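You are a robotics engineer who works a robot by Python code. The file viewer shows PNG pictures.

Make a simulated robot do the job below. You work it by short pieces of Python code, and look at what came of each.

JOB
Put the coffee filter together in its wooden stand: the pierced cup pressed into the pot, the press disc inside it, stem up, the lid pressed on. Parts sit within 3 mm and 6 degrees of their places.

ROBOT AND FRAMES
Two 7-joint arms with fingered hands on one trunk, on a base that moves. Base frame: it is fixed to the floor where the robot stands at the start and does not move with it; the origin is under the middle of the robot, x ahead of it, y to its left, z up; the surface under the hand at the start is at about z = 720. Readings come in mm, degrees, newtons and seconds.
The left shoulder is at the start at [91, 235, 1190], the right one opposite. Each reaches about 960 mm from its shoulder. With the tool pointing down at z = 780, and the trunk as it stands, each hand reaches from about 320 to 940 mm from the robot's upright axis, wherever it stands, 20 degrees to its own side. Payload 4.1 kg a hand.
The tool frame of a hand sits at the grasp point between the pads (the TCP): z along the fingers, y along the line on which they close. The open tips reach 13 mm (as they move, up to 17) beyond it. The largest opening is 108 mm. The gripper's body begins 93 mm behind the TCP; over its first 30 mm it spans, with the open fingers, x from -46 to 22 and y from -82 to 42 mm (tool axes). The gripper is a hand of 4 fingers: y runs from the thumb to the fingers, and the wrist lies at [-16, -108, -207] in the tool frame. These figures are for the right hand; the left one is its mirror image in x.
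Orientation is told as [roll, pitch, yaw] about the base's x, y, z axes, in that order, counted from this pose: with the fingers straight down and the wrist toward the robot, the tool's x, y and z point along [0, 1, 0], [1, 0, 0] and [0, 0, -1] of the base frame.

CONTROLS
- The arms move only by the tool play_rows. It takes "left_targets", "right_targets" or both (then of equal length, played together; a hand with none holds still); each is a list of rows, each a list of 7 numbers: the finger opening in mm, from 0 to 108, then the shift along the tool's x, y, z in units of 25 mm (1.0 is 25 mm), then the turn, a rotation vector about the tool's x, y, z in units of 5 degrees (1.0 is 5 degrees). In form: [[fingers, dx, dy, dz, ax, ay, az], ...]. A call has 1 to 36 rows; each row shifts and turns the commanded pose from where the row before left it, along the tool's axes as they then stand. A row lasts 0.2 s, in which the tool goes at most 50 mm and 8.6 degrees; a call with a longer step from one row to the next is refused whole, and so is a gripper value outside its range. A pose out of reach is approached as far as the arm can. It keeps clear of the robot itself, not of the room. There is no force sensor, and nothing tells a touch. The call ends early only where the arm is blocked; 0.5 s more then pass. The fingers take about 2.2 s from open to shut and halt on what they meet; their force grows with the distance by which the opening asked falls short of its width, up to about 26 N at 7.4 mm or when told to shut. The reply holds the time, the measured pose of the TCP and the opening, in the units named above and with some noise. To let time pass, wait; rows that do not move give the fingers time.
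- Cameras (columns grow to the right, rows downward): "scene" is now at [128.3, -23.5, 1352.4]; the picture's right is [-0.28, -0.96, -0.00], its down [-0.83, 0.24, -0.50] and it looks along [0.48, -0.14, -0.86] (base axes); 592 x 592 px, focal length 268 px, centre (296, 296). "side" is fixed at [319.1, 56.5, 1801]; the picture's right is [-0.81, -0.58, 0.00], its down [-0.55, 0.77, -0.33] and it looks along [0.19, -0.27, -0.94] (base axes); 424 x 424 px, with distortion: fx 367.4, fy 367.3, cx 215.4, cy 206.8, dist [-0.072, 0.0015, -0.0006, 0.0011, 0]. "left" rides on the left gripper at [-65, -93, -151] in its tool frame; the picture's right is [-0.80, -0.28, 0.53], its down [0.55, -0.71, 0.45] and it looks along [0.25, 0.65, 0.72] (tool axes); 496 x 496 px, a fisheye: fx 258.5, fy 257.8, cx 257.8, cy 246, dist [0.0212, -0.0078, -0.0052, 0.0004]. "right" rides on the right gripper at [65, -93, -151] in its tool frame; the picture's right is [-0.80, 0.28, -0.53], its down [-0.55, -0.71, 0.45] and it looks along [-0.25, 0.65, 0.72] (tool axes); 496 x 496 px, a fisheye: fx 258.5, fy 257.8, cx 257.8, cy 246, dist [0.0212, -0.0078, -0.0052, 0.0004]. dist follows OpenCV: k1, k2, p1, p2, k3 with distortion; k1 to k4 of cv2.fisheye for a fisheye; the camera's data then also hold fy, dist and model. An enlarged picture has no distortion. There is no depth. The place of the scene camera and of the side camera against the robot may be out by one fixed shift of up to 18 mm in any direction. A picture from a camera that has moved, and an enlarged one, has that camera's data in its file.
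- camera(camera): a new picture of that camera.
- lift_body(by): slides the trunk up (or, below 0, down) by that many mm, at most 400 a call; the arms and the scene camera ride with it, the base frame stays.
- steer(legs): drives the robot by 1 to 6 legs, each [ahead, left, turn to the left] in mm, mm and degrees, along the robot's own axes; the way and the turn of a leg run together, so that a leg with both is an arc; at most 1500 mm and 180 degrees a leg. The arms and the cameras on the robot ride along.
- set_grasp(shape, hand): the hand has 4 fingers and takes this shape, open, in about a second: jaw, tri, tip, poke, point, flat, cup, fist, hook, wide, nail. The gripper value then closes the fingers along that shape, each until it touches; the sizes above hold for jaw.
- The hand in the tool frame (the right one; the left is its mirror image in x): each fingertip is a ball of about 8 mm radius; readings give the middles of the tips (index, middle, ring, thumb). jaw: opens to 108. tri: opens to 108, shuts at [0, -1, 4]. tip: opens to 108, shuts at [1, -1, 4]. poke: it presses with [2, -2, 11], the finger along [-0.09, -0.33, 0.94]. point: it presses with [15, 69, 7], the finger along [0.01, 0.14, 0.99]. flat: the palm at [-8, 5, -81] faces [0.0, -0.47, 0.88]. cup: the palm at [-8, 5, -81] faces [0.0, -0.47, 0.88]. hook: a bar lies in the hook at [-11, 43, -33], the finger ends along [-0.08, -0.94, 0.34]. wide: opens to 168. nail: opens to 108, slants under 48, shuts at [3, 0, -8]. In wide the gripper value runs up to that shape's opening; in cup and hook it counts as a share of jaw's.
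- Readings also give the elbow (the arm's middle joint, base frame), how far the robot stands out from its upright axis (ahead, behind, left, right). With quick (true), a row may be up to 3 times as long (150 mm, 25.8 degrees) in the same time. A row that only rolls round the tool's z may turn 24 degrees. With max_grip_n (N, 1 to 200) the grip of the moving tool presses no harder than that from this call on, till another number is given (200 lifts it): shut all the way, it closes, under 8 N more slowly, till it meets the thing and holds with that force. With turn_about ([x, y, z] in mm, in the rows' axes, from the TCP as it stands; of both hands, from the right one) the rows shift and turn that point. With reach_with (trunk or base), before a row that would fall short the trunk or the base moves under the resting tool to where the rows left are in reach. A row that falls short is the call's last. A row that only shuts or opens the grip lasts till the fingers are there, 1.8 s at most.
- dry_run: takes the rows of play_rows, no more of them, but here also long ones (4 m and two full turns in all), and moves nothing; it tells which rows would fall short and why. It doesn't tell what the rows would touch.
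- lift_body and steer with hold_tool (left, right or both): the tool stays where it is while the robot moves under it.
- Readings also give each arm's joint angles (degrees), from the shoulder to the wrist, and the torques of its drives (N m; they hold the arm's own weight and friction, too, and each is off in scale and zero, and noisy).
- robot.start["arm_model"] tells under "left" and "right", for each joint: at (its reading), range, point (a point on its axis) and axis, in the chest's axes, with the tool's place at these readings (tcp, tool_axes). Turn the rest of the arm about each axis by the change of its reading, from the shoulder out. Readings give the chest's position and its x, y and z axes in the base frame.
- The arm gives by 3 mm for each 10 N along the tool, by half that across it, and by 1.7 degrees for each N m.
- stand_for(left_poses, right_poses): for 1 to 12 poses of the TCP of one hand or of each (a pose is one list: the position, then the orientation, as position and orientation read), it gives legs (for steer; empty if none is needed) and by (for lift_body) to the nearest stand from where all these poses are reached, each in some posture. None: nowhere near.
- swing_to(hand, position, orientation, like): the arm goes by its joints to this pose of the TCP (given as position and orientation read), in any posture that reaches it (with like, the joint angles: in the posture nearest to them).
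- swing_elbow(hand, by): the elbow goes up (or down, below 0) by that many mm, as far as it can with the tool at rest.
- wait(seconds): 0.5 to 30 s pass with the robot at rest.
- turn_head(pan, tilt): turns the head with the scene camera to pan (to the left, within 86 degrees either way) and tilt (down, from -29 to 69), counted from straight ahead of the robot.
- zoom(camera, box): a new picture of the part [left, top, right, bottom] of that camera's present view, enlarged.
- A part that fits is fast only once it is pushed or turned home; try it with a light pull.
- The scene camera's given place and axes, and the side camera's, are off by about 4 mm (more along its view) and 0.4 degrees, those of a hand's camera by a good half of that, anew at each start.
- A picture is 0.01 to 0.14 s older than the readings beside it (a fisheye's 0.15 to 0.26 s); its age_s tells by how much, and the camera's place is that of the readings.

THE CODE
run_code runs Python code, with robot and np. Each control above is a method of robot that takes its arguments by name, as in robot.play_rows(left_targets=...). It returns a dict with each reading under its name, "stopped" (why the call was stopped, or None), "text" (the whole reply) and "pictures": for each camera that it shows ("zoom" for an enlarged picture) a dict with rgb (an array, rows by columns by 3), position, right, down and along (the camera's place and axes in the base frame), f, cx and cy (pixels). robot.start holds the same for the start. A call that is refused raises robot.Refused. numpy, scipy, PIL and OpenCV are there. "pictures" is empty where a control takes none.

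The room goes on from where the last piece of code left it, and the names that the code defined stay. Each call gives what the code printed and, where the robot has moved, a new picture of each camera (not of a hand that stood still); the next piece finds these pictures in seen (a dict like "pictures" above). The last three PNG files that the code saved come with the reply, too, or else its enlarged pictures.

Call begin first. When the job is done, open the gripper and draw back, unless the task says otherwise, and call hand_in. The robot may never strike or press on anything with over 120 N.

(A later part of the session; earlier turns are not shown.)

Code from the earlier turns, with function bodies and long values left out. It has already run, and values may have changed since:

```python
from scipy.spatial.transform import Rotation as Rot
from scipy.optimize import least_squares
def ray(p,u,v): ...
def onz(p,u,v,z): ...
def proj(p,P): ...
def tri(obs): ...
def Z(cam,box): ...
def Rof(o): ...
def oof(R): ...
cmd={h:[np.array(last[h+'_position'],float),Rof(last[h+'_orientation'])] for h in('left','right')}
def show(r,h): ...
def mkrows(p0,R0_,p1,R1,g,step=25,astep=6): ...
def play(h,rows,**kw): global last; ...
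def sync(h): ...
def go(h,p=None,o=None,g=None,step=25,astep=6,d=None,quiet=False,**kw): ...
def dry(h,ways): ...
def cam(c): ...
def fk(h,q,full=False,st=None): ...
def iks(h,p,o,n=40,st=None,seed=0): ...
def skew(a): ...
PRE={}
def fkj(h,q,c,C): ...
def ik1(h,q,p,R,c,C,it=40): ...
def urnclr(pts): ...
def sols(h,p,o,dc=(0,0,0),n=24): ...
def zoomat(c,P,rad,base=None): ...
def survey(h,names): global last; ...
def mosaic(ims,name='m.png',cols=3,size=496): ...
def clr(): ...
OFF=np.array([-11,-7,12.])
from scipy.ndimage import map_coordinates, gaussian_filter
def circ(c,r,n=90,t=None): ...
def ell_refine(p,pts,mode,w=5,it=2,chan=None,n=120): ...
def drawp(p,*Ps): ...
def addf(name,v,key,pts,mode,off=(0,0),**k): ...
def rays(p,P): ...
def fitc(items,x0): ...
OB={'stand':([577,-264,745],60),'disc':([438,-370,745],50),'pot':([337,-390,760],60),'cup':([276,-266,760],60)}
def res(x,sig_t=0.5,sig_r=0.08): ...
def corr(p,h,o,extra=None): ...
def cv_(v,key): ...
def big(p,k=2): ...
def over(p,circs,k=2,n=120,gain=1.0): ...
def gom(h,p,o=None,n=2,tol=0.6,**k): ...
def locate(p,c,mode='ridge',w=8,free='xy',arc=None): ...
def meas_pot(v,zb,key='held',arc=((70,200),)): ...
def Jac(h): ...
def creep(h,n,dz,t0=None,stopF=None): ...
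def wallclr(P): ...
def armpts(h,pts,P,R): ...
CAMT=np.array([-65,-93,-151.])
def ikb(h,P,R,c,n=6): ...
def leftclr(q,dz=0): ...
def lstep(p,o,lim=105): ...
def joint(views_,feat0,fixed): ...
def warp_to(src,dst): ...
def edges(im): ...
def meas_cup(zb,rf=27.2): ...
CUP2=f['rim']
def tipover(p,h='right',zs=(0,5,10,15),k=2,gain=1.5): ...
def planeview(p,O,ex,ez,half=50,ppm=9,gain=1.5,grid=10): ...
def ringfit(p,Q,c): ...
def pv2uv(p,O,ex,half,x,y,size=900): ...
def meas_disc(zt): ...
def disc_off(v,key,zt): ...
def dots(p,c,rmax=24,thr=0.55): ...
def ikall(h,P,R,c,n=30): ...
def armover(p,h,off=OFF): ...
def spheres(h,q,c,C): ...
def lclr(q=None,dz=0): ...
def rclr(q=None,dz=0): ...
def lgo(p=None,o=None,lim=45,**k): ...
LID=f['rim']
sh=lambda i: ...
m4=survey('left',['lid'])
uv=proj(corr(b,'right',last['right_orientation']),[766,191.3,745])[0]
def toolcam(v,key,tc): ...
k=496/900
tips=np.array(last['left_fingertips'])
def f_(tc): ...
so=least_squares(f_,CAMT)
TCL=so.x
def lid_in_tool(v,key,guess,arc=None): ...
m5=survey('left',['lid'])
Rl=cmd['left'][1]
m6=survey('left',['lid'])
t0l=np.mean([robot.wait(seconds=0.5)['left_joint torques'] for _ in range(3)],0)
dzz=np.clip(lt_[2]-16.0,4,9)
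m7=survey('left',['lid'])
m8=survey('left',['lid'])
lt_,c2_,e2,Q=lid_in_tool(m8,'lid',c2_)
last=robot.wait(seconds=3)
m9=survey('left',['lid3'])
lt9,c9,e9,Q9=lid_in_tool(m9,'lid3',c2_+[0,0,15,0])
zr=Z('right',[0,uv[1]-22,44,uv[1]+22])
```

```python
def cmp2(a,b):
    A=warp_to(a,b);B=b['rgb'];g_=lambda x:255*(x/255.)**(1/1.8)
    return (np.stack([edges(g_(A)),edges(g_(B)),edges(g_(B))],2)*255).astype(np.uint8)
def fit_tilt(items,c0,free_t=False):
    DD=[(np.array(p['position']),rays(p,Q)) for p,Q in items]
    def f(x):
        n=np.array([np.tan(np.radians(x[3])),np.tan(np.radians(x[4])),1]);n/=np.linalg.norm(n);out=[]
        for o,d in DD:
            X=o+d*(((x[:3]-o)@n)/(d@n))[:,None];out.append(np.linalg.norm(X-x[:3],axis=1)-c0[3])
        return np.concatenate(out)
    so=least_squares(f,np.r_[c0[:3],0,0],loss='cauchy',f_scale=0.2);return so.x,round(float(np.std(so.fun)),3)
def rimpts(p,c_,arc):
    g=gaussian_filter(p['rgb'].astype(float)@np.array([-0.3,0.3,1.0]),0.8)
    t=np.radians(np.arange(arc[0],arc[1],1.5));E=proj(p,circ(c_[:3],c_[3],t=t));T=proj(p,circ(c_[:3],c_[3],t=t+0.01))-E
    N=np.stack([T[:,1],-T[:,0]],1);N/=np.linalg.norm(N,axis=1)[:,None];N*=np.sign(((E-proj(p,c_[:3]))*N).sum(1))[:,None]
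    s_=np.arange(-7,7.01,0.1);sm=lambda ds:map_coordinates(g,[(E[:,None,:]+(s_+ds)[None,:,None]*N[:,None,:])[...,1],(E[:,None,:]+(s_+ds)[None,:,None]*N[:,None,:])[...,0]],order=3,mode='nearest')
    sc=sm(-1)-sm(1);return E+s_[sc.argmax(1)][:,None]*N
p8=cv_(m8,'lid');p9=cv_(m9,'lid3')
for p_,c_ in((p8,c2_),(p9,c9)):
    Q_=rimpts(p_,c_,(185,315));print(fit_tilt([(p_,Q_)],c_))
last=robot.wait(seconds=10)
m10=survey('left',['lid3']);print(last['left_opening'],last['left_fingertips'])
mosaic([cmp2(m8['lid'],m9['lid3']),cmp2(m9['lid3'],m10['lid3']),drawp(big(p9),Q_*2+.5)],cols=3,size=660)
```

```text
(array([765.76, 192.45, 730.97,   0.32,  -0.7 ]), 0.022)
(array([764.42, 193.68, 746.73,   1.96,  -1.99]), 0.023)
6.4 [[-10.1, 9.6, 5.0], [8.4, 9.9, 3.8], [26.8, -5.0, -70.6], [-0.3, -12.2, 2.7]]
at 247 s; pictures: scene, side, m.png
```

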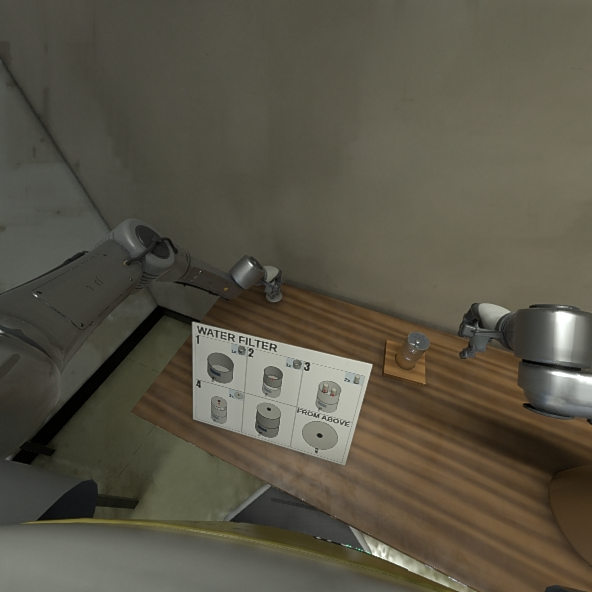

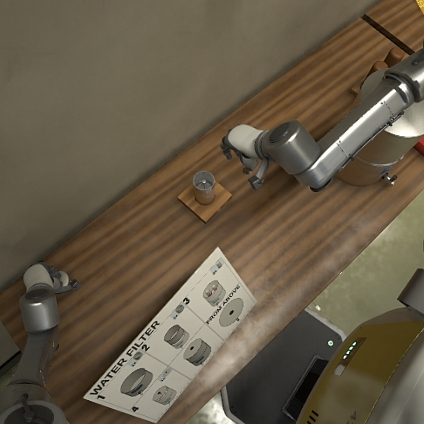

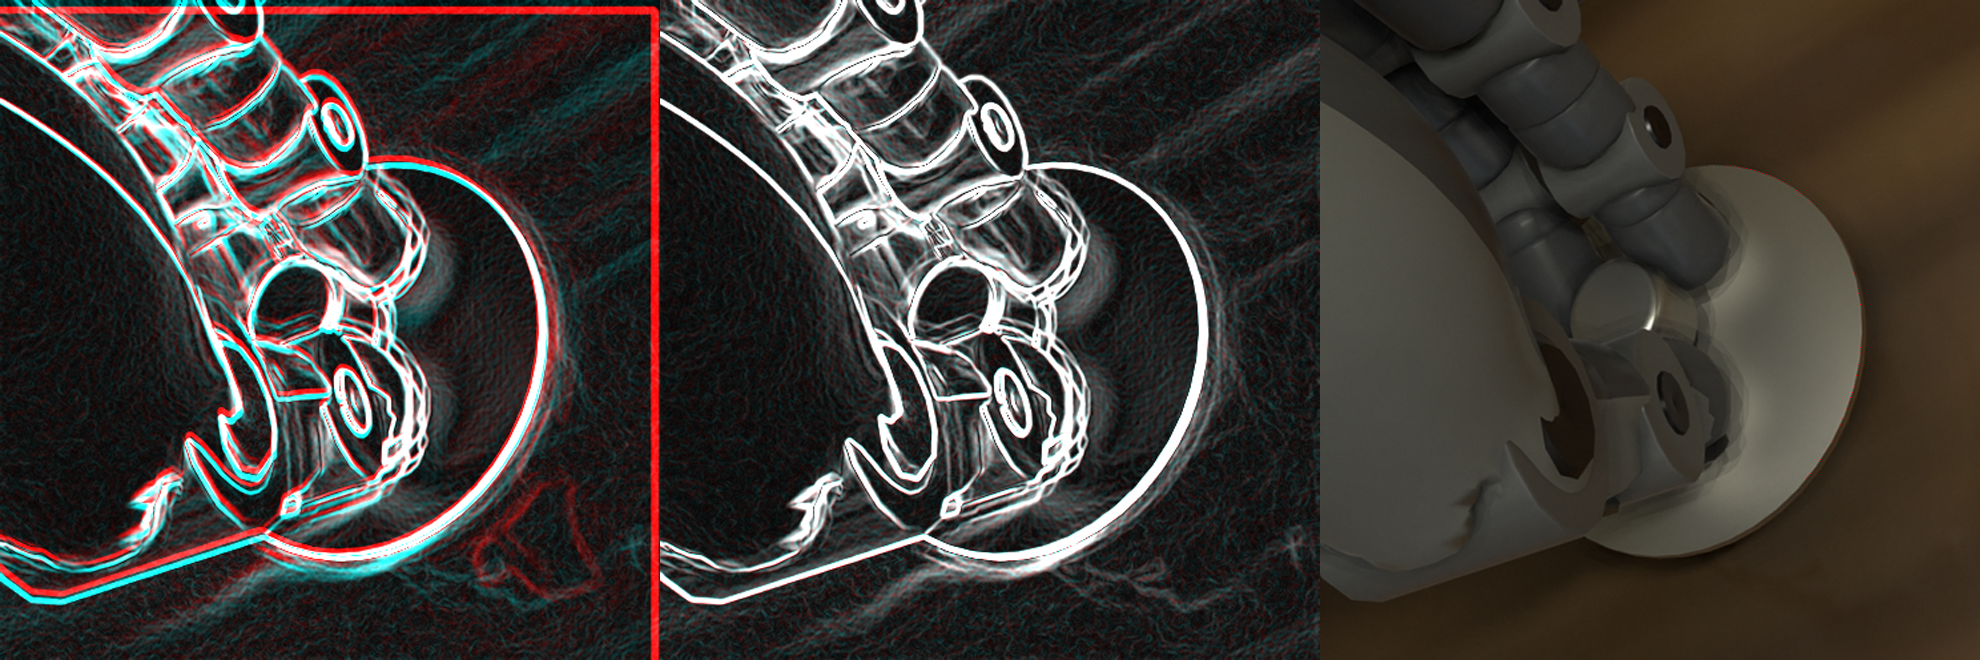

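```python
lgo(d=[0,0,50],step=10,lim=40)
lgo([755,180,880],step=14)
lgo([720,120,960],[0,0,-25],step=14)
print(last['left_opening'],last['left_fingertips'])
c=np.array(last['chest position']);C=np.array(last['chest axes']).T
for dz in (0,80):
  for yaw in (-45,-60,-75):
    q,pts=ik1('left',np.array([65,30,-80,85,60,-45,10.]),np.array([576,-264,880.]),Rof([0,0,yaw]),c+[0,0,dz],C)
    print(dz,yaw,None if q is None else (q.round(),lclr(q,dz),pts[3].round()))
tgt=np.array([576,-264,868.]);CAR=np.array([[-0.80,0.28,-0.53],[-0.55,-0.71,0.45],[-0.25,0.65,0.72]]);CTR=np.array([65,-93,-151.])
for dz in (0,80):
  for cp in ([400,-400,990],[440,-450,990],[500,-500,990],[350,-350,980]):
    for yaw in (0,20,40):
      for pitch in (0,-20):
        R=Rot.from_euler('z',yaw,degrees=True).as_matrix()@Rof([0,pitch,0]);P=np.array(cp)-R@CTR
        d=CAR@(R.T@(tgt-cp));uv_=258*np.arctan2(np.hypot(d[0],d[1]),d[2])*d[:2]/np.hypot(d[0],d[1])+[258,246]
        if not(70<uv_[0]<215 and 80<uv_[1]<400):continue
        q,pts=ik1('right',np.array(last['right_joint angles']),P,R,c+[0,0,dz],C)
        if q is None: continue
        rg=PRE['right'][6];mg=min((q-rg[:,0]).min(),(rg[:,1]-q).min())
        print(dz,cp,yaw,pitch,P.round(),uv_.round(),q.round(),round(mg),rclr(q,dz),'finger-to-cup',round(np.linalg.norm((P+R@[0,45,0]-tgt)[:2])))
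```

```text
left pos [764.4, 192.8, 809.8] ori [-0.1, -0.1, -13.0] open 6.4 elbow [445.4, 354.4, 1254.2] stopped None t 248.7
     {'sheet': 97, 'wall': 44} [74.9, 34.5, -130.1, 63.6, 12.2, -11.9, 121.4]
left pos [753.3, 182.1, 879.5] ori [-0.1, -0.1, -13.0] open 6.4 elbow [453.0, 357.2, 1334.4] stopped None t 250.4
     {'sheet': 125, 'wall': 52} [85.7, 38.2, -135.6, 76.9, 13.4, -15.4, 125.6]
left pos [720.2, 121.2, 958.0] ori [0.1, -0.2, -25.2] open 6.4 elbow [455.6, 346.0, 1409.1] stopped None t 252.7
     {'sheet': 155, 'wall': 70} [97.5, 39.8, -138.2, 89.5, 9.5, -13.3, 125.0]
6.4 [[-10.1, 9.6, 5.0], [8.4, 9.9, 3.8], [26.8, -5.0, -70.6], [-0.3, -12.2, 2.7]]
0 -45 (array([ 59.,  -1., -80.,  71.,  29., -55.,  51.]), {'sheet': 31, 'wall': 126}, array([ 397.,  143., 1124.]))
0 -60 (array([ 62.,   1., -81.,  71.,  42., -46.,  33.]), {'sheet': 50, 'wall': 130}, array([ 411.,  151., 1142.]))
0 -75 (array([ 67.,   1., -82.,  68.,  60., -41.,  10.]), {'sheet': 76, 'wall': 136}, array([ 423.,  148., 1166.]))
80 -45 (array([ 53.,  -7., -82.,  57.,  25., -44.,  48.]), {'sheet': 38, 'wall': 126}, array([ 362.,  118., 1171.]))
80 -60 (array([ 57.,  -5., -84.,  57.,  41., -37.,  28.]), {'sheet': 56, 'wall': 130}, array([ 379.,  124., 1189.]))
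80 -75 (array([ 62.,  -5., -86.,  53.,  65., -33.,   0.]), {'sheet': 85, 'wall': 136}, array([ 394.,  115., 1214.]))
0 [400, -400, 990] 20 0 [ 510. -429.  839.] [194. 103.] [ 30.  81. -82. 103.   0. -14.  81.] 41 {'urn': -7, 'sheet': 267} finger-to-cup 152
0 [400, -400, 990] 20 -20 [ 553. -414.  880.] [142. 177.] [  4.  70. -41.  94. -50.  -1. 114.] 50 {'urn': -48, 'sheet': 266} finger-to-cup 136
0 [400, -400, 990] 40 -20 [ 548. -360.  880.] [210. 217.] [  9.  69. -45.  92. -33.  14.  88.] 52 {'urn': -42, 'sheet': 264} finger-to-cup 69
0 [440, -450, 990] 20 -20 [ 593. -464.  880.] [ 84. 150.] [  7.  67. -37.  83. -40.   9. 102.] 61 {'urn': -48, 'sheet': 317} finger-to-cup 194
0 [440, -450, 990] 40 0 [ 553. -440.  839.] [210. 106.] [  51.   77. -105.   91.   18.    7.   57.] 42 {'urn': 20, 'sheet': 317} finger-to-cup 148
0 [440, -450, 990] 40 -20 [ 588. -410.  880.] [157. 181.] [ 15.  68. -49.  82. -24.  22.  80.] 62 {'urn': -43, 'sheet': 317} finger-to-cup 127
0 [500, -500, 990] 40 -20 [ 648. -460.  880.] [ 93. 144.] [ 28.  66. -61.  64. -11.  32.  72.] 62 {'urn': -21, 'sheet': 375} finger-to-cup 199
0 [350, -350, 980] 0 0 [ 443. -415.  829.] [190.  81.] [ 21.  82. -81. 115. -13. -36. 105.] 29 {'urn': -2, 'sheet': 223} finger-to-cup 175
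0 [350, -350, 980] 0 -20 [ 489. -415.  870.] [138. 155.] [ 14.  81. -72. 110. -44. -39. 127.] 34 {'urn': -21, 'sheet': 223} finger-to-cup 157
0 [350, -350, 980] 20 -20 [ 503. -364.  870.] [210. 196.] [  7.  75. -55. 103. -56. -14. 123.] 41 {'urn': -32, 'sheet': 223} finger-to-cup 91
80 [400, -400, 990] 20 0 [ 510. -429.  839.] [194. 103.] [ 23.  71. -78.  89. -11.  -9.  86.] 55 {'urn': -4, 'sheet': 267} finger-to-cup 152
80 [400, -400, 990] 20 -20 [ 553. -414.  880.] [142. 177.] [ -1.  53. -28.  80. -60.  10. 108.] 64 {'urn': -33, 'sheet': 267} finger-to-cup 136
80 [400, -400, 990] 40 -20 [ 548. -360.  880.] [210. 217.] [  5.  55. -38.  79. -42.  22.  84.] 65 {'urn': -26, 'sheet': 264} finger-to-cup 69
80 [440, -450, 990] 20 -20 [ 593. -464.  880.] [ 84. 150.] [  5.  52. -28.  69. -47.  17.  95.] 67 {'urn': -48, 'sheet': 317} finger-to-cup 194
80 [440, -450, 990] 40 0 [ 553. -440.  839.] [210. 106.] [ 38.  68. -93.  76.   5.  12.  64.] 54 {'urn': 18, 'sheet': 317} finger-to-cup 148
80 [440, -450, 990] 40 -20 [ 588. -410.  880.] [157. 181.] [ 12.  56. -42.  67. -32.  29.  76.] 65 {'urn': -32, 'sheet': 317} finger-to-cup 127
80 [500, -500, 990] 40 -20 [ 648. -460.  880.] [ 93. 144.] [ 25.  53. -53.  47. -18.  39.  68.] 45 {'urn': -6, 'sheet': 374} finger-to-cup 199
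80 [350, -350, 980] 0 0 [ 443. -415.  829.] [190.  81.] [ 17.  72. -80. 101. -21. -32. 110.] 43 {'urn': 5, 'sheet': 223} finger-to-cup 175
80 [350, -350, 980] 0 -20 [ 489. -415.  870.] [138. 155.] [ 11.  70. -70.  96. -53. -36. 133.] 39 {'urn': -13, 'sheet': 223} finger-to-cup 157
80 [350, -350, 980] 20 -20 [ 503. -364.  870.] [210. 196.] [ -5.  56. -32.  89. -81.   2. 129.] 43 {'urn': -15, 'sheet': 223} finger-to-cup 91
at 253 s; pictures: scene, left, side
```

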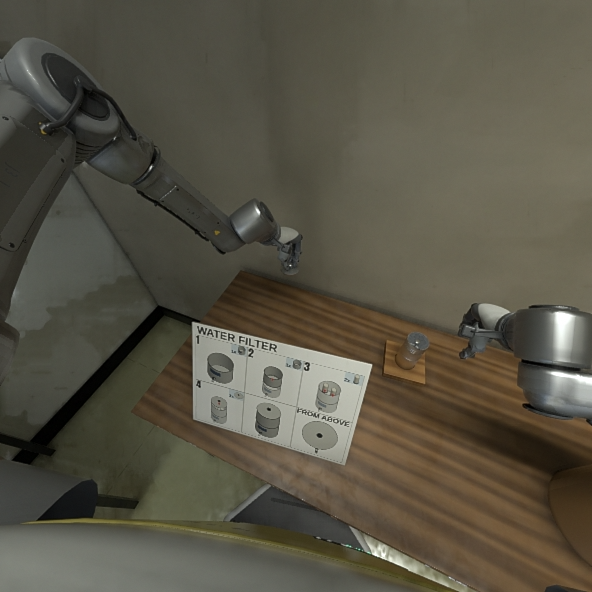

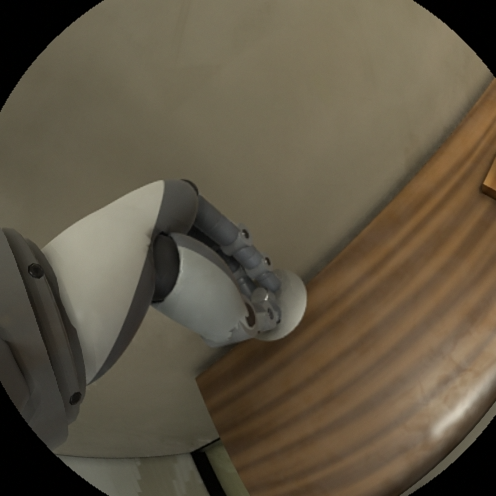

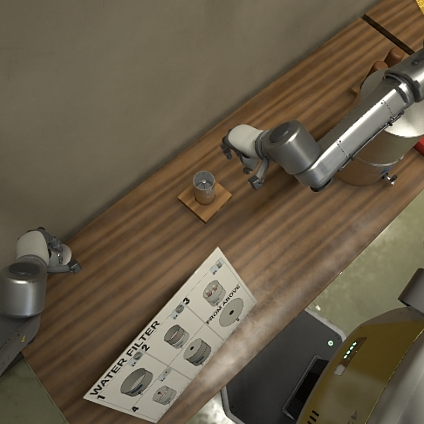

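```python
last=robot.lift_body(by=80);show(last,'right');show(last,'left');print(rclr(),lclr(),last['chest position'])
cmd['right'][0]=cmd['right'][0]+[0,0,80];cmd['left'][0]=cmd['left'][0]+[0,0,80]
def rgo(p=None,o=None,lim=35,**k):
    r=go('right',p,o,**k);kk=rclr();print('    ',kk,r['right_joint angles'])
    assert r['stopped'] is None and kk['urn']>lim and kk['sheet']>40,'clearance'
    return r
rgo([450,-330,980],[0,0,-10],lim=70)
rgo([420,-340,910],[0,0,-15],lim=55)
rgo([400,-340,870],[0,0,-15],lim=45)
rgo([390,-340,835],[0,0,-15])
last=robot.turn_head(pan=-20,tilt=55)
lgo([670,0,1010],[0,0,-50],step=20,lim=90)
lgo([620,-130,980],[0,0,-75],step=20,lim=90)
print(last['left_opening'],last['left_fingertips'])
```

```text
right pos [504.5, -306.4, 1070.1] ori [0.1, 0.1, -10.2] open 36.8 elbow [230.9, -589.7, 1372.0] stopped None t 254.2
left pos [719.1, 121.7, 1037.1] ori [0.0, -0.1, -25.2] open 6.4 elbow [452.2, 347.8, 1487.7] stopped None t 254.2
{'urn': 208, 'sheet': 232} {'sheet': 212, 'wall': 70} [5.5, -2.6, 1406.3]
right pos [451.1, -328.5, 980.7] ori [0.1, 0.0, -10.2] open 36.8 elbow [196.0, -595.8, 1328.5] stopped None t 255.7
     {'urn': 139, 'sheet': 177} [31.6, 78.5, -83.7, 134.3, 0.6, -65.2, 105.2]
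right pos [422.1, -339.5, 910.0] ori [0.3, 0.3, -15.0] open 36.8 elbow [176.7, -589.4, 1284.5] stopped None t 256.9
     {'urn': 91, 'sheet': 150} [23.5, 73.2, -84.6, 126.4, -8.3, -64.8, 112.1]
right pos [403.2, -339.9, 872.1] ori [0.2, 0.3, -14.9] open 36.8 elbow [166.2, -583.1, 1259.9] stopped None t 258.5
     {'urn': 70, 'sheet': 147} [19.7, 69.8, -85.8, 120.9, -13.9, -63.0, 114.8]
right pos [393.1, -339.3, 836.4] ori [0.2, 0.3, -14.9] open 36.8 elbow [161.1, -574.4, 1238.5] stopped None t 259.2
     {'urn': 52, 'sheet': 142} [16.8, 66.4, -85.5, 115.3, -17.4, -60.9, 116.4]
left pos [670.2, 0.9, 1008.0] ori [0.1, -0.1, -49.9] open 6.4 elbow [466.5, 307.4, 1445.6] stopped None t 262.6
     {'sheet': 182, 'wall': 97} [92.3, 32.0, -130.2, 85.5, 2.4, -6.1, 112.8]
left pos [620.4, -129.6, 977.4] ori [0.0, 0.0, -74.9] open 6.4 elbow [475.4, 215.0, 1394.8] stopped None t 264.7
     {'sheet': 149, 'wall': 124} [89.4, 16.9, -126.6, 72.1, 0.5, 8.1, 101.2]
6.4 [[-10.1, 9.6, 5.0], [8.4, 9.9, 3.8], [26.8, -5.0, -70.6], [-0.3, -12.2, 2.7]]
at 265 s; pictures: scene, right, left, side
```

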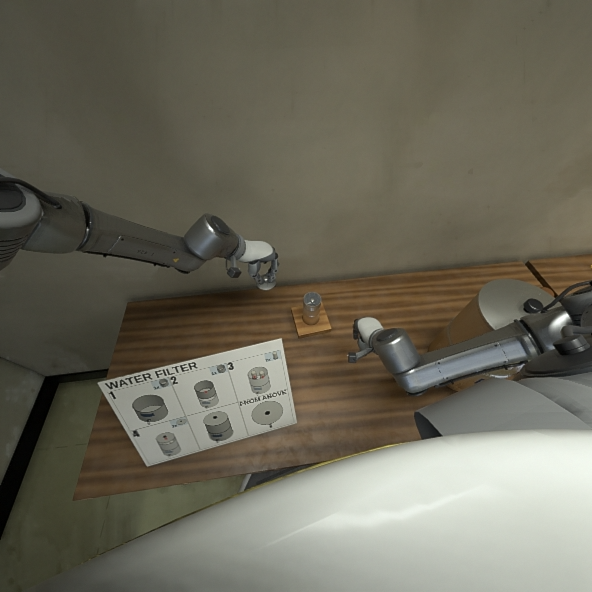

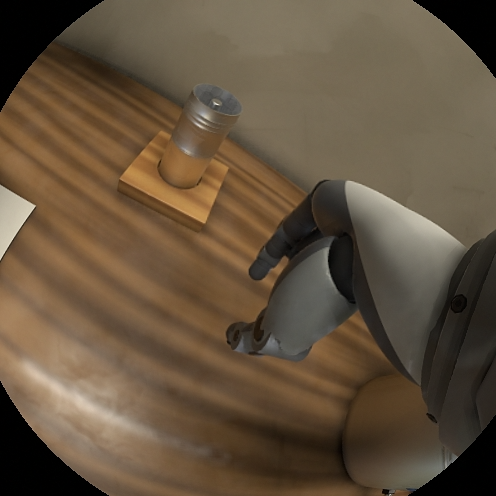

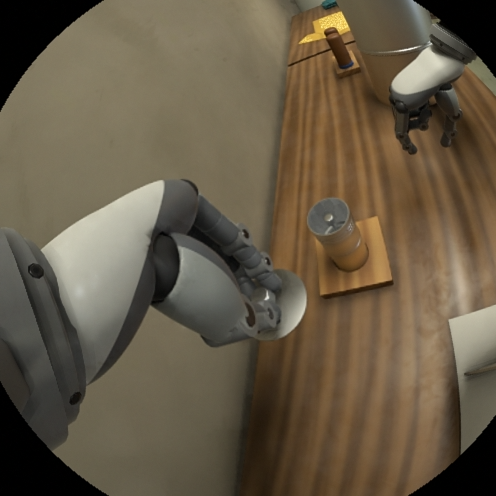

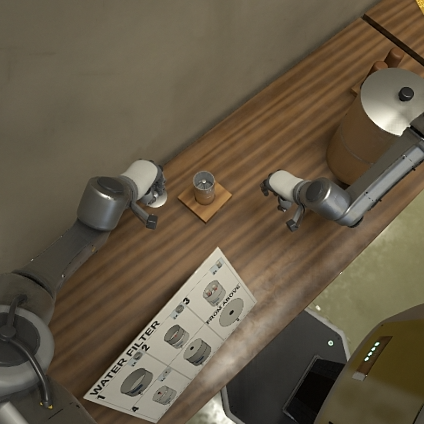

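```python
dry('left',[([576,-264,950],[0,0,-75]),([576,-264,860],[0,0,-75])])
OB['top']=([576.3,-264.1,866],45)
rr0=survey('right',['top'])
print(locate(cv_(rr0,'top'),CUP2,w=12)[:2])
lgo([576,-264,950],[0,0,-75],step=15,lim=70)
lgo([576,-264,912],step=10,lim=60)
OB['held']=([576.3,-264.1,885],52)
n0=survey('left',['held']);rr1=survey('right',['held'])
zs=zoomat('side',np.array([576,-264.5,880])-OFF,70);zc_=zoomat('scene',np.array([576,-264.5,880])-OFF,70)
mosaic([over(cv_(n0,'held'),[CUP2],gain=1.4),over(cv_(rr1,'held'),[CUP2],gain=1.4),zs,zc_],cols=2,size=900)
```

```text
every row is in reach
left fingertips at the last pose, as now bent (base frame): [[570.0, -275.0, 853.0], [589.0, -271.0, 854.0], [602.0, -252.0, 929.0], [574.0, -251.0, 855.0]]
(array([ 571.31, -263.97,  866.2 ,   28.06]), (0.18, 69))
left pos [577.3, -261.6, 947.2] ori [0.3, -0.2, -74.9] open 6.4 elbow [444.0, 97.5, 1359.5] stopped None t 267.8
     {'sheet': 125, 'wall': 137} [89.8, -2.3, -130.7, 57.3, 2.8, 7.8, 111.7]
left pos [577.5, -265.0, 908.9] ori [0.2, -0.2, -74.9] open 6.4 elbow [431.1, 91.9, 1311.8] stopped None t 268.9
     {'sheet': 102, 'wall': 136} [82.1, -5.3, -129.3, 46.3, -7.3, 11.9, 116.6]
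at 270 s; pictures: scene, left, side, m.png
```

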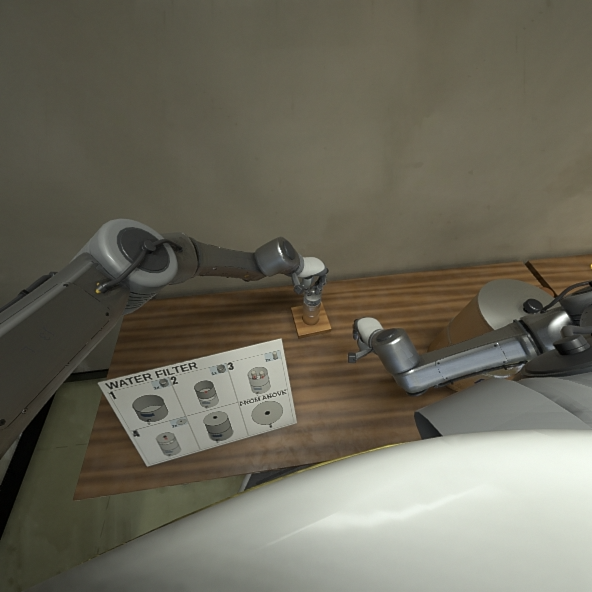

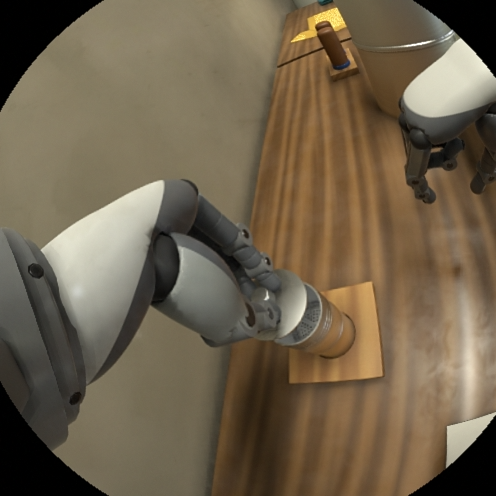

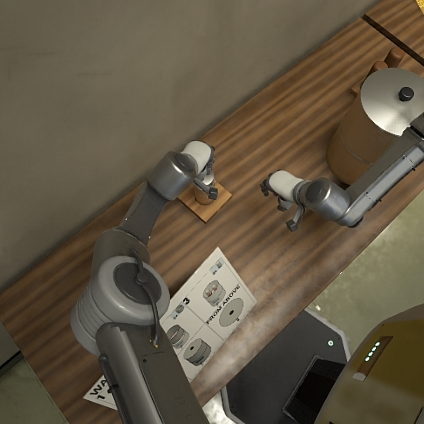

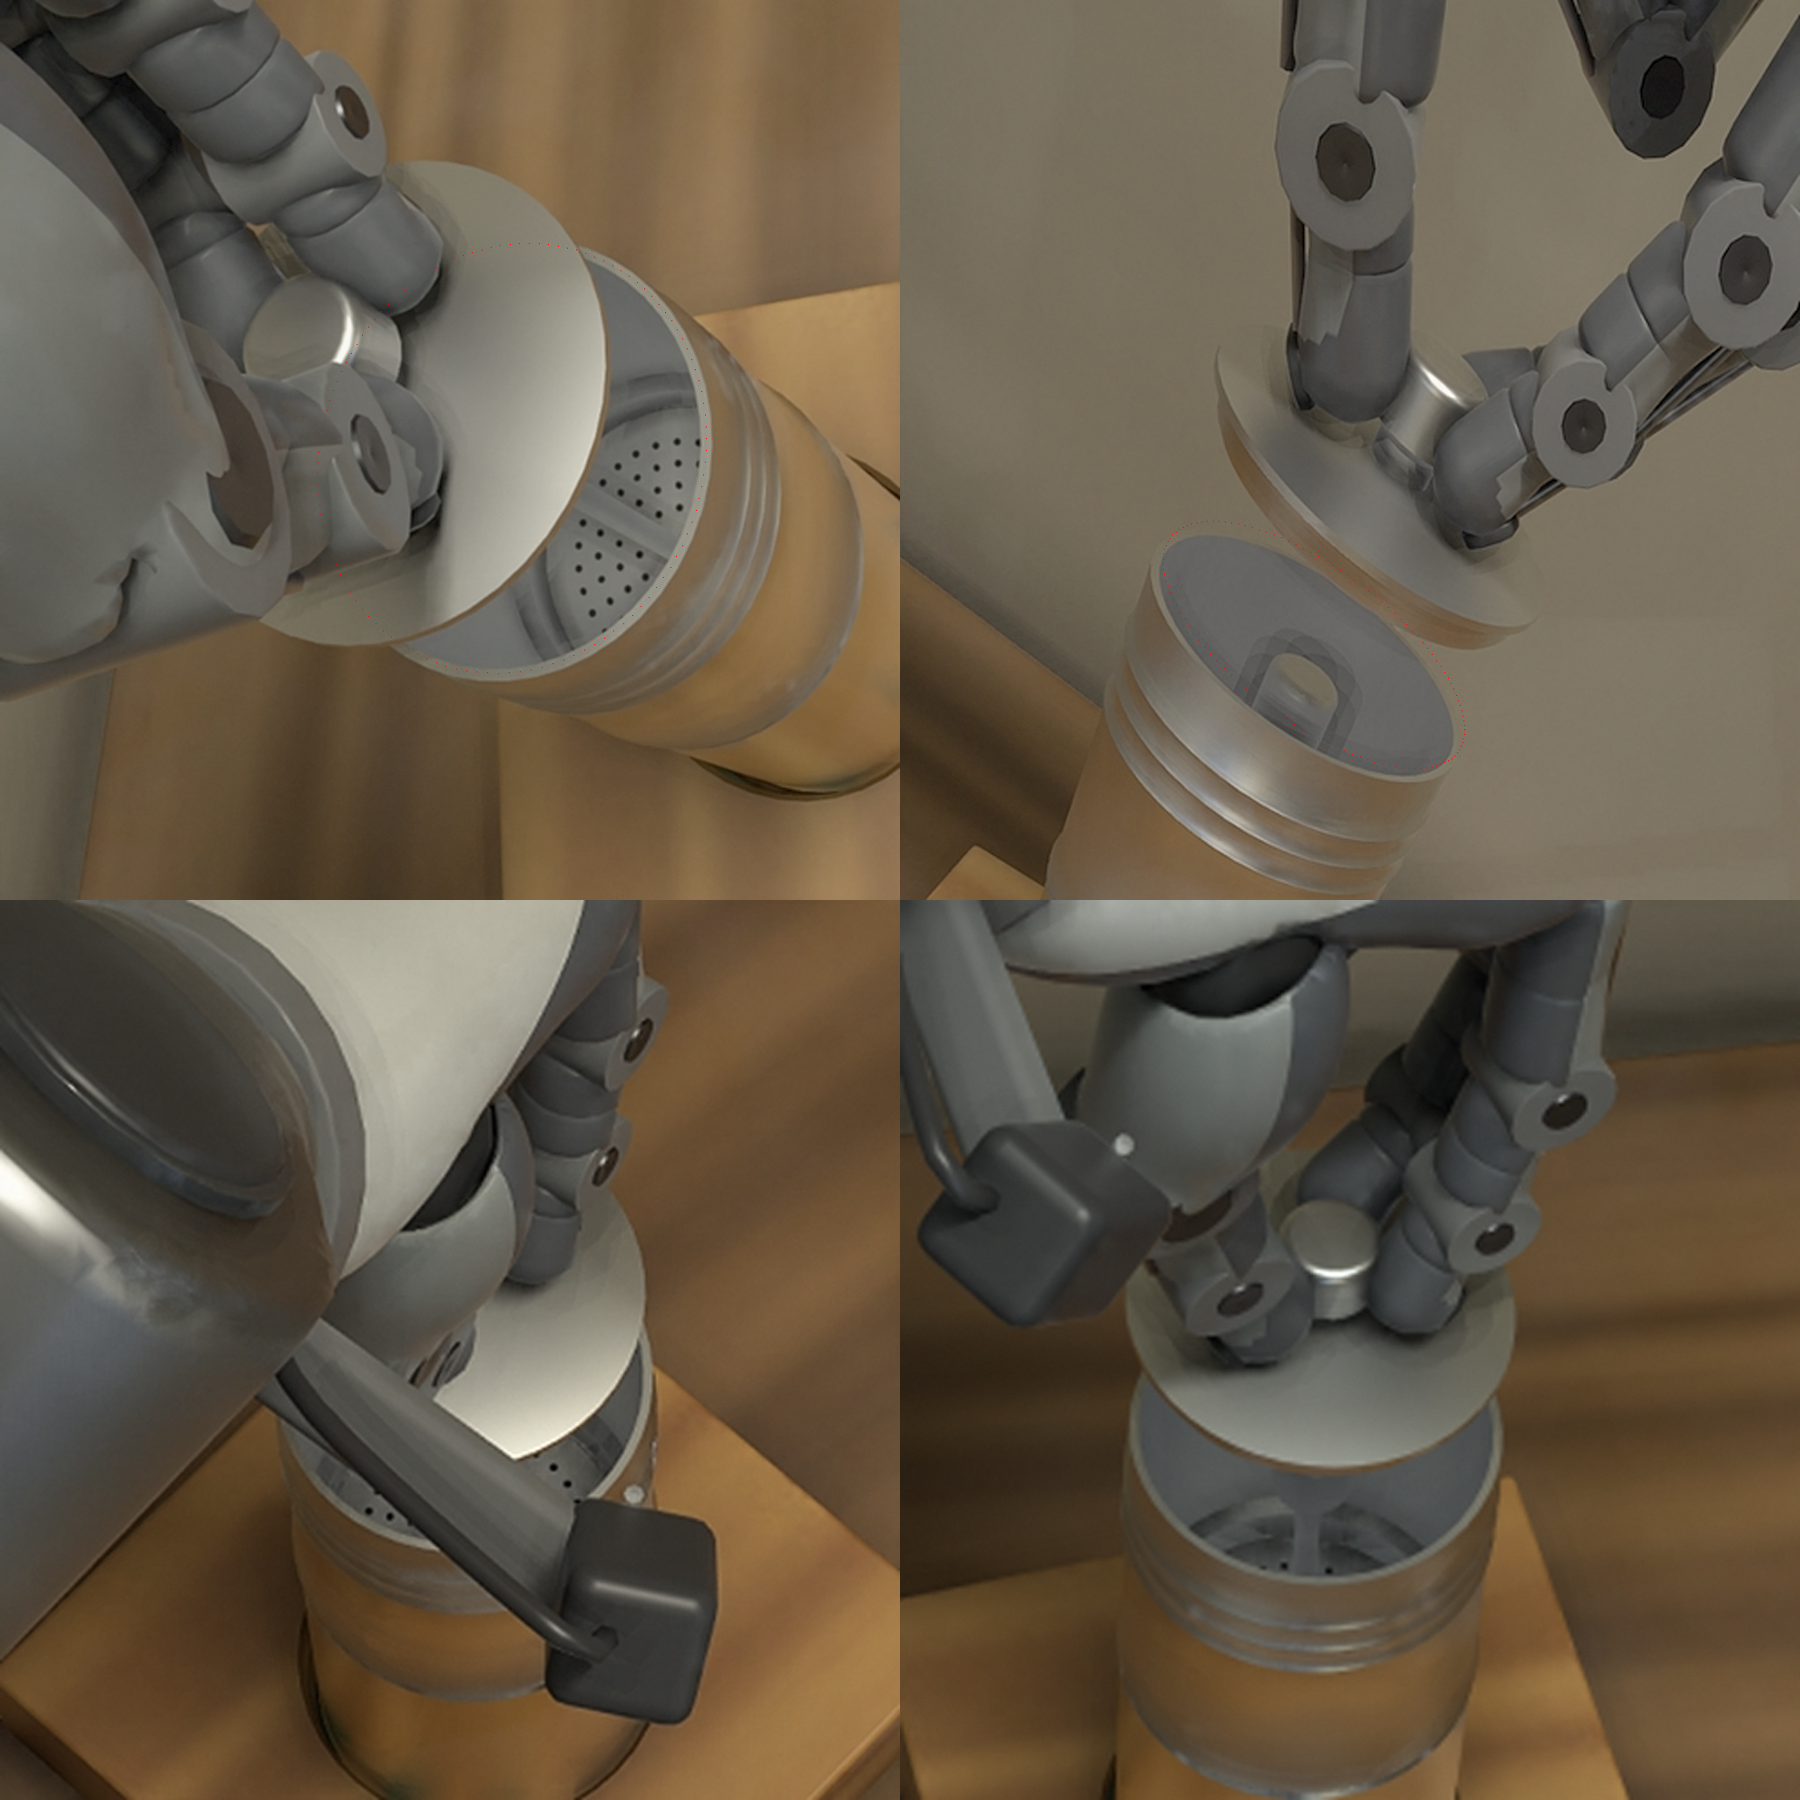

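```python
def circn(x,r,t):
    n=np.array([np.tan(np.radians(x[3])),np.tan(np.radians(x[4])),1]);n/=np.linalg.norm(n)
    a=np.cross([0,1,0],n);a/=np.linalg.norm(a);b_=np.cross(n,a)
    return x[:3]+r*(np.cos(t)[:,None]*a+np.sin(t)[:,None]*b_)
def edgepts(p,x,r,arc,w,chan=(-0.6,0.3,1.0),sign=1):
    g=gaussian_filter(p['rgb'].astype(float)@np.array(chan),0.8)
    t=np.radians(np.arange(arc[0],arc[1],1.5));E=proj(p,circn(x,r,t));T=proj(p,circn(x,r,t+0.01))-E
    N=np.stack([T[:,1],-T[:,0]],1);N/=np.linalg.norm(N,axis=1)[:,None];N*=np.sign(((E-proj(p,x[:3]))*N).sum(1))[:,None]
    s_=np.arange(-w,w+.01,0.1)
    def sm(ds):
        X=E[:,None,:]+(s_+ds)[None,:,None]*N[:,None,:];return map_coordinates(g,[X[...,1],X[...,0]],order=3,mode='nearest')
    sc=sign*(sm(-1)-sm(1));j=sc.argmax(1);ok=(j>0)&(j<len(s_)-1)
    return (E+s_[j][:,None]*N)[ok]
def lidfit(pics,x0,rims,w0=12,tiltprior=None):
    """pics: list of (pic, lid arc); rims: rim points per pic"""
    x=np.array(x0,float);T=np.zeros((len(pics),3));RD=[rays(p,Q) for (p,_),Q in zip(pics,rims)]
    def solve(LD,x,T):
        def f(v):
            x=v[:5];T=v[5:].reshape(-1,3);n=np.array([np.tan(np.radians(x[3])),np.tan(np.radians(x[4])),1]);n/=np.linalg.norm(n);out=[]
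            for j,(p,_) in enumerate(pics):
                o=p['position']+T[j];d=RD[j];wt=min(1,abs(d[:,2].mean())*1.3)
                out.append(wt*(np.linalg.norm((o+d*((CUP2[2]-o[2])/d[:,2])[:,None])[:,:2]-CUP2[:2],axis=1)-CUP2[3])/0.2)
                if LD:
                    d=LD[j];out.append(wt*(np.linalg.norm(o+d*(((x[:3]-o)@n)/(d@n))[:,None]-x[:3],axis=1)-29.56)/0.15)
            if tiltprior is not None: out.append((x[3:]-tiltprior)/0.3)
            return np.concatenate(out+[T.ravel()/1.5,(x-x0)/30])
        so=least_squares(f,np.r_[x,T.ravel()],loss='soft_l1');return so.x[:5],so.x[5:].reshape(-1,3),so
    x,T,so=solve(None,x,T)
    for w in (w0,4,2.5):
        LP=[edgepts(dict(p,position=p['position']+T[j]),x,29.56,arc,w) for j,(p,arc) in enumerate(pics)]
        x,T,so=solve([rays(p,Q) for (p,_),Q in zip(pics,LP)],x,T)
    sdv=np.sqrt(np.diag(np.linalg.inv(so.jac.T@so.jac)))[:5]
    print('lid off',x[:3]-CUP2[:3],'tilt',x[3:],'sd',sdv,'T',T.ravel(),'rms',round(float(np.std(so.fun)),2))
    g_=lambda p:dict(p,rgb=np.clip(255*(p['rgb']/255.)**(1/1.3),0,255).astype(np.uint8))
    return x,T,[drawp(big(g_(p)),Q*2+.5,L_*2+.5) for (p,_),Q,L_ in zip(pics,rims,LP)]
def scenepic(z): return dict(z,position=np.array(z['position'])+OFFS)
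OFFS=OFF.copy()
ps=scenepic(zc_);a=locate(ps,CUP2,w=16,arc=((70,240),));print(a[:2]);OFFS[:2]-=a[0][:2]-CUP2[:2];ps=scenepic(zc_)
pl=cv_(n0,'held');pr=cv_(rr1,'held')
rl=locate(pl,CUP2,w=6,arc=((65,205),));rr=locate(pr,CUP2+[-4,0,0,0],w=8,arc=((95,265),));rs_=locate(ps,CUP2,w=5,arc=((70,240),))
print(rl[:2],rr[:2],rs_[:2])
x0=np.r_[n0['p']+[0,0,-14],-0.3,-2.]
x,T,ims=lidfit([(pl,(55,230)),(pr,(105,255)),(ps,(75,235))],x0,[rl[2],rr[2],rs_[2]])
mosaic(ims,cols=3,size=660)
```

```text
(array([ 574.91, -263.53,  866.2 ,   28.06]), (0.26, 29))
(array([ 576.31, -263.93,  866.2 ,   28.06]), (0.05, 70)) (array([ 571.86, -263.44,  866.2 ,   28.06]), (0.2, 63)) (array([ 576.18, -264.08,  866.2 ,   28.06]), (0.27, 27))
lid off [ 2.43 -0.44 31.01] tilt [-5.78 -0.09] sd [0.07 0.06 0.16 0.35 0.18] T [  0.34  -0.53  -1.29   1.47  -0.47   1.61 -13.89   6.58  26.68] rms 1.82
at 270 s; pictures: m.png
```

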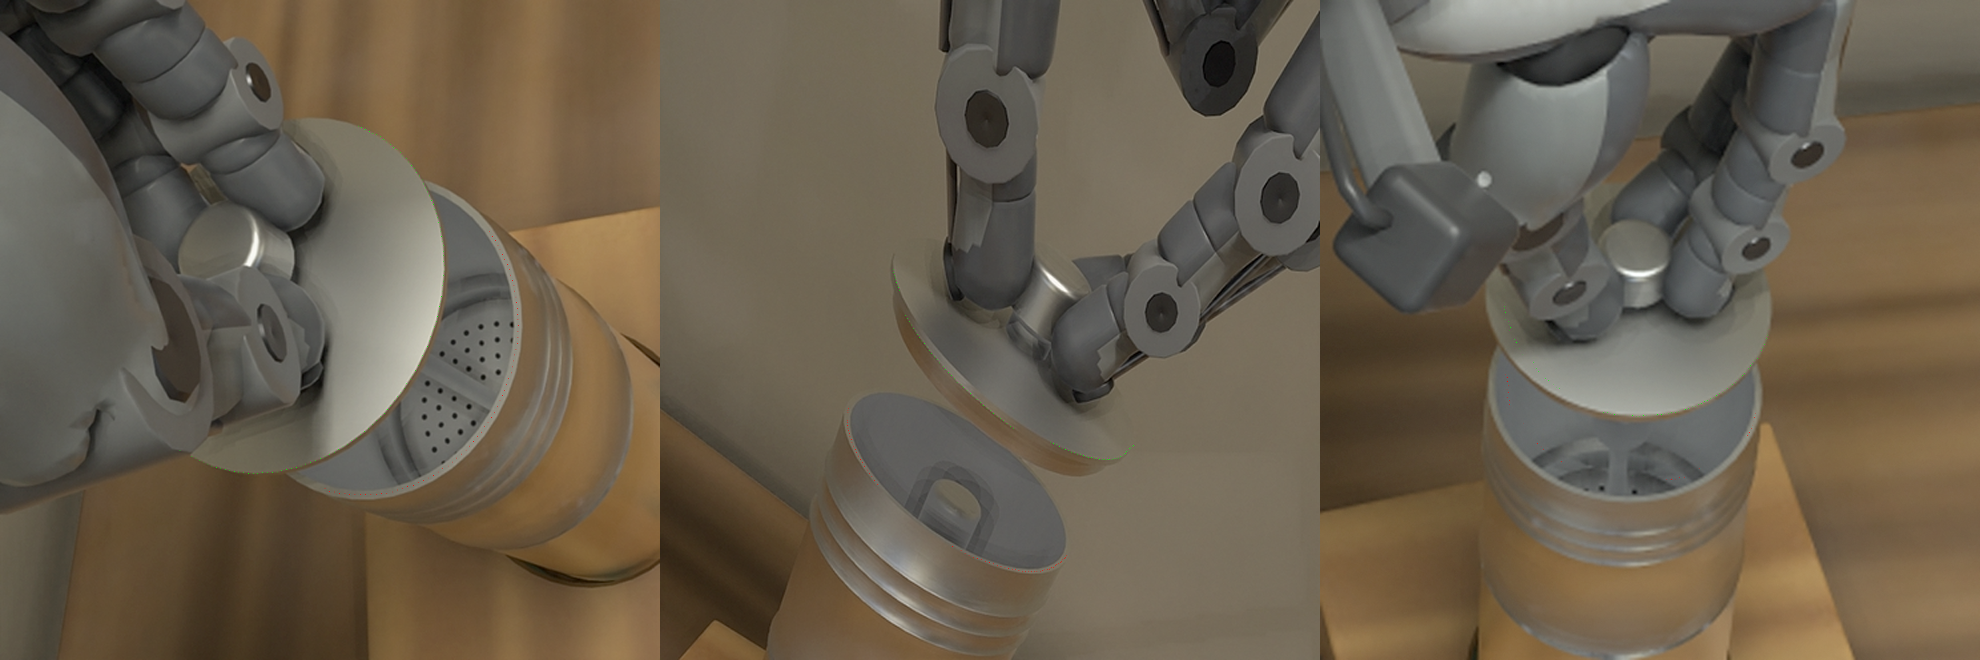

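```python
x,T,ims=lidfit([(pl,(55,230)),(pr,(105,255))],x0,[rl[2],rr[2]])
k=496/900
Qs=np.array([(231,520),(260,612),(330,668),(412,681),(500,658),(570,600),(598,520)])*k
ps=scenepic(zc_);X=np.array([onz(ps,u,v,CUP2[2]) for u,v in Qs])[:,:2]
cc=least_squares(lambda c_:np.linalg.norm(X-c_,axis=1)-28.06,CUP2[:2]).x;print(cc);OFFS[:2]-=cc-CUP2[:2];ps=scenepic(zc_)
rs_=locate(ps,CUP2,w=6,arc=((70,240),));print(rs_[:2],OFFS)
x,T,ims=lidfit([(pl,(55,230)),(pr,(105,255)),(ps,(75,235))],x,[rl[2],rr[2],rs_[2]])
print(fit_tilt([(pl,edgepts(dict(pl,position=pl['position']+T[0]),x,29.56,(55,230),3))],np.r_[x[:3],29.56]))
mosaic(ims,cols=3,size=660)
```

```text
lid off [ 2.44 -0.47 30.68] tilt [-4.53 -0.22] sd [0.07 0.06 0.15 0.33 0.18] T [ 0.21 -0.41 -0.82  0.21 -0.49  2.37] rms 0.93
[ 597.17 -257.69]
(array([ 575.64, -264.67,  866.2 ,   28.06]), (0.29, 22)) [-30.56 -14.05  12.  ]
lid off [ 2.39 -0.58 30.67] tilt [-4.44 -0.03] sd [0.07 0.06 0.15 0.32 0.17] T [  0.13  -0.43  -0.68   0.22  -0.5    2.36  18.54  -6.36 -28.28] rms 1.85
(array([ 578.61, -264.29,  895.68,   -1.26,   -2.42]), 0.042)
at 270 s; pictures: m.png
```

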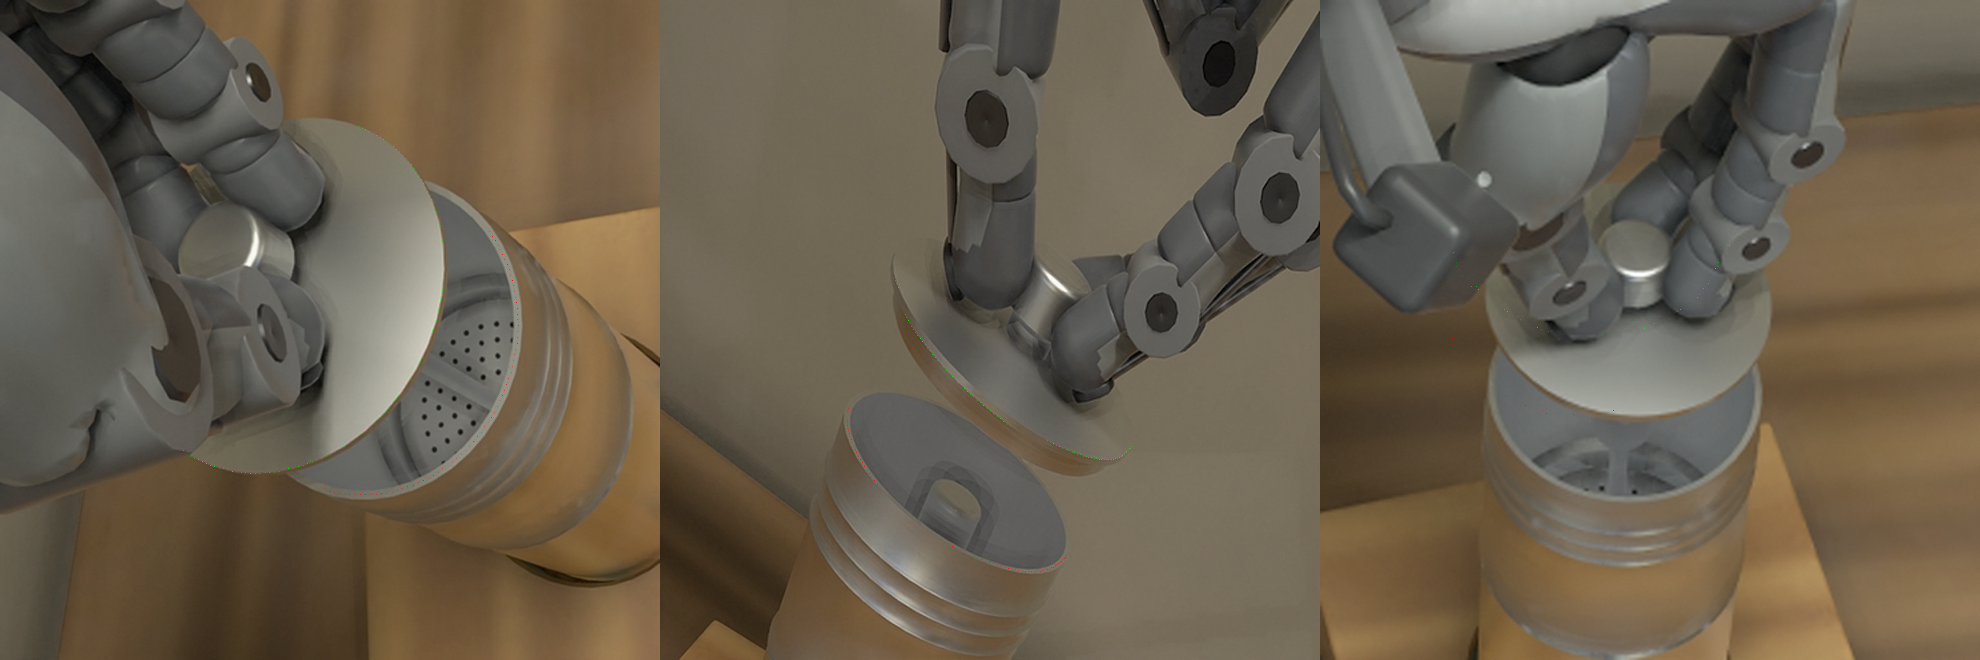

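```python
OFFS=OFF.copy();k=592/900
Qs=np.array([(231,520),(260,612),(330,668),(412,681),(500,658),(570,600),(598,520)])*k
ps=scenepic(zc_);X=np.array([onz(ps,u,v,CUP2[2]) for u,v in Qs])[:,:2]
cc=least_squares(lambda c_:np.linalg.norm(X-c_,axis=1)-28.06,CUP2[:2]).x;print(cc);OFFS[:2]-=cc-CUP2[:2];ps=scenepic(zc_)
rs_=locate(ps,CUP2,w=6,arc=((70,240),));print(rs_[:2],OFFS)
xa,Ta,ims=lidfit([(pl,(55,230)),(ps,(75,235))],np.array([578.6,-264.3,895.7,-1.2,-2.4]),[rl[2],rs_[2]],w0=8)
def upright(p,circs,O,half=42,ppm=12,gain=1.3):
    d=O-p['position'];ex_=np.array([d[1],-d[0],0]);ex_/=np.linalg.norm(ex_);d=d/np.linalg.norm(d);ez=np.cross(ex_,d)
    im=planeview(p,O,ex_,ez,half=half,ppm=ppm,gain=gain,grid=0);n=im.shape[0]
    for X,col in zip(circs,[(255,0,0),(0,255,0),(0,128,255),(255,255,0)]):
        r_=X-p['position'];Y=p['position']+r_*(((O-p['position'])@d)/(r_@d))[:,None]-O
        for u,v in zip(n/2+Y@ex_*ppm,n/2-Y@ez*ppm):
            if 0<=u<n-1 and 0<=v<n-1: im[int(v):int(v)+2,int(u):int(u)+2]=col
    return im
tt=np.linspace(0,2*np.pi,90)
pr2=dict(pr,position=pr['position']+T[1])
mosaic([upright(pr2,[circ(CUP2[:3],28.06),circn(xa,29.56,tt),circn(xa-[0,0,7,0,0],27.1,tt)],np.array([576,-264,885.])),ims[1]],cols=2,size=1000)
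```

```text
[ 571.85 -259.11]
(array([ 575.95, -264.77,  866.2 ,   28.06]), (0.19, 72)) [ -6.59 -12.02  12.  ]
lid off [ 1.62  0.18 31.84] tilt [-1.63 -2.29] sd [0.11 0.08 0.27 0.38 0.25] T [ -0.66   0.27   1.97   9.87  -4.08 -16.86] rms 0.8
at 270 s; pictures: m.png
```

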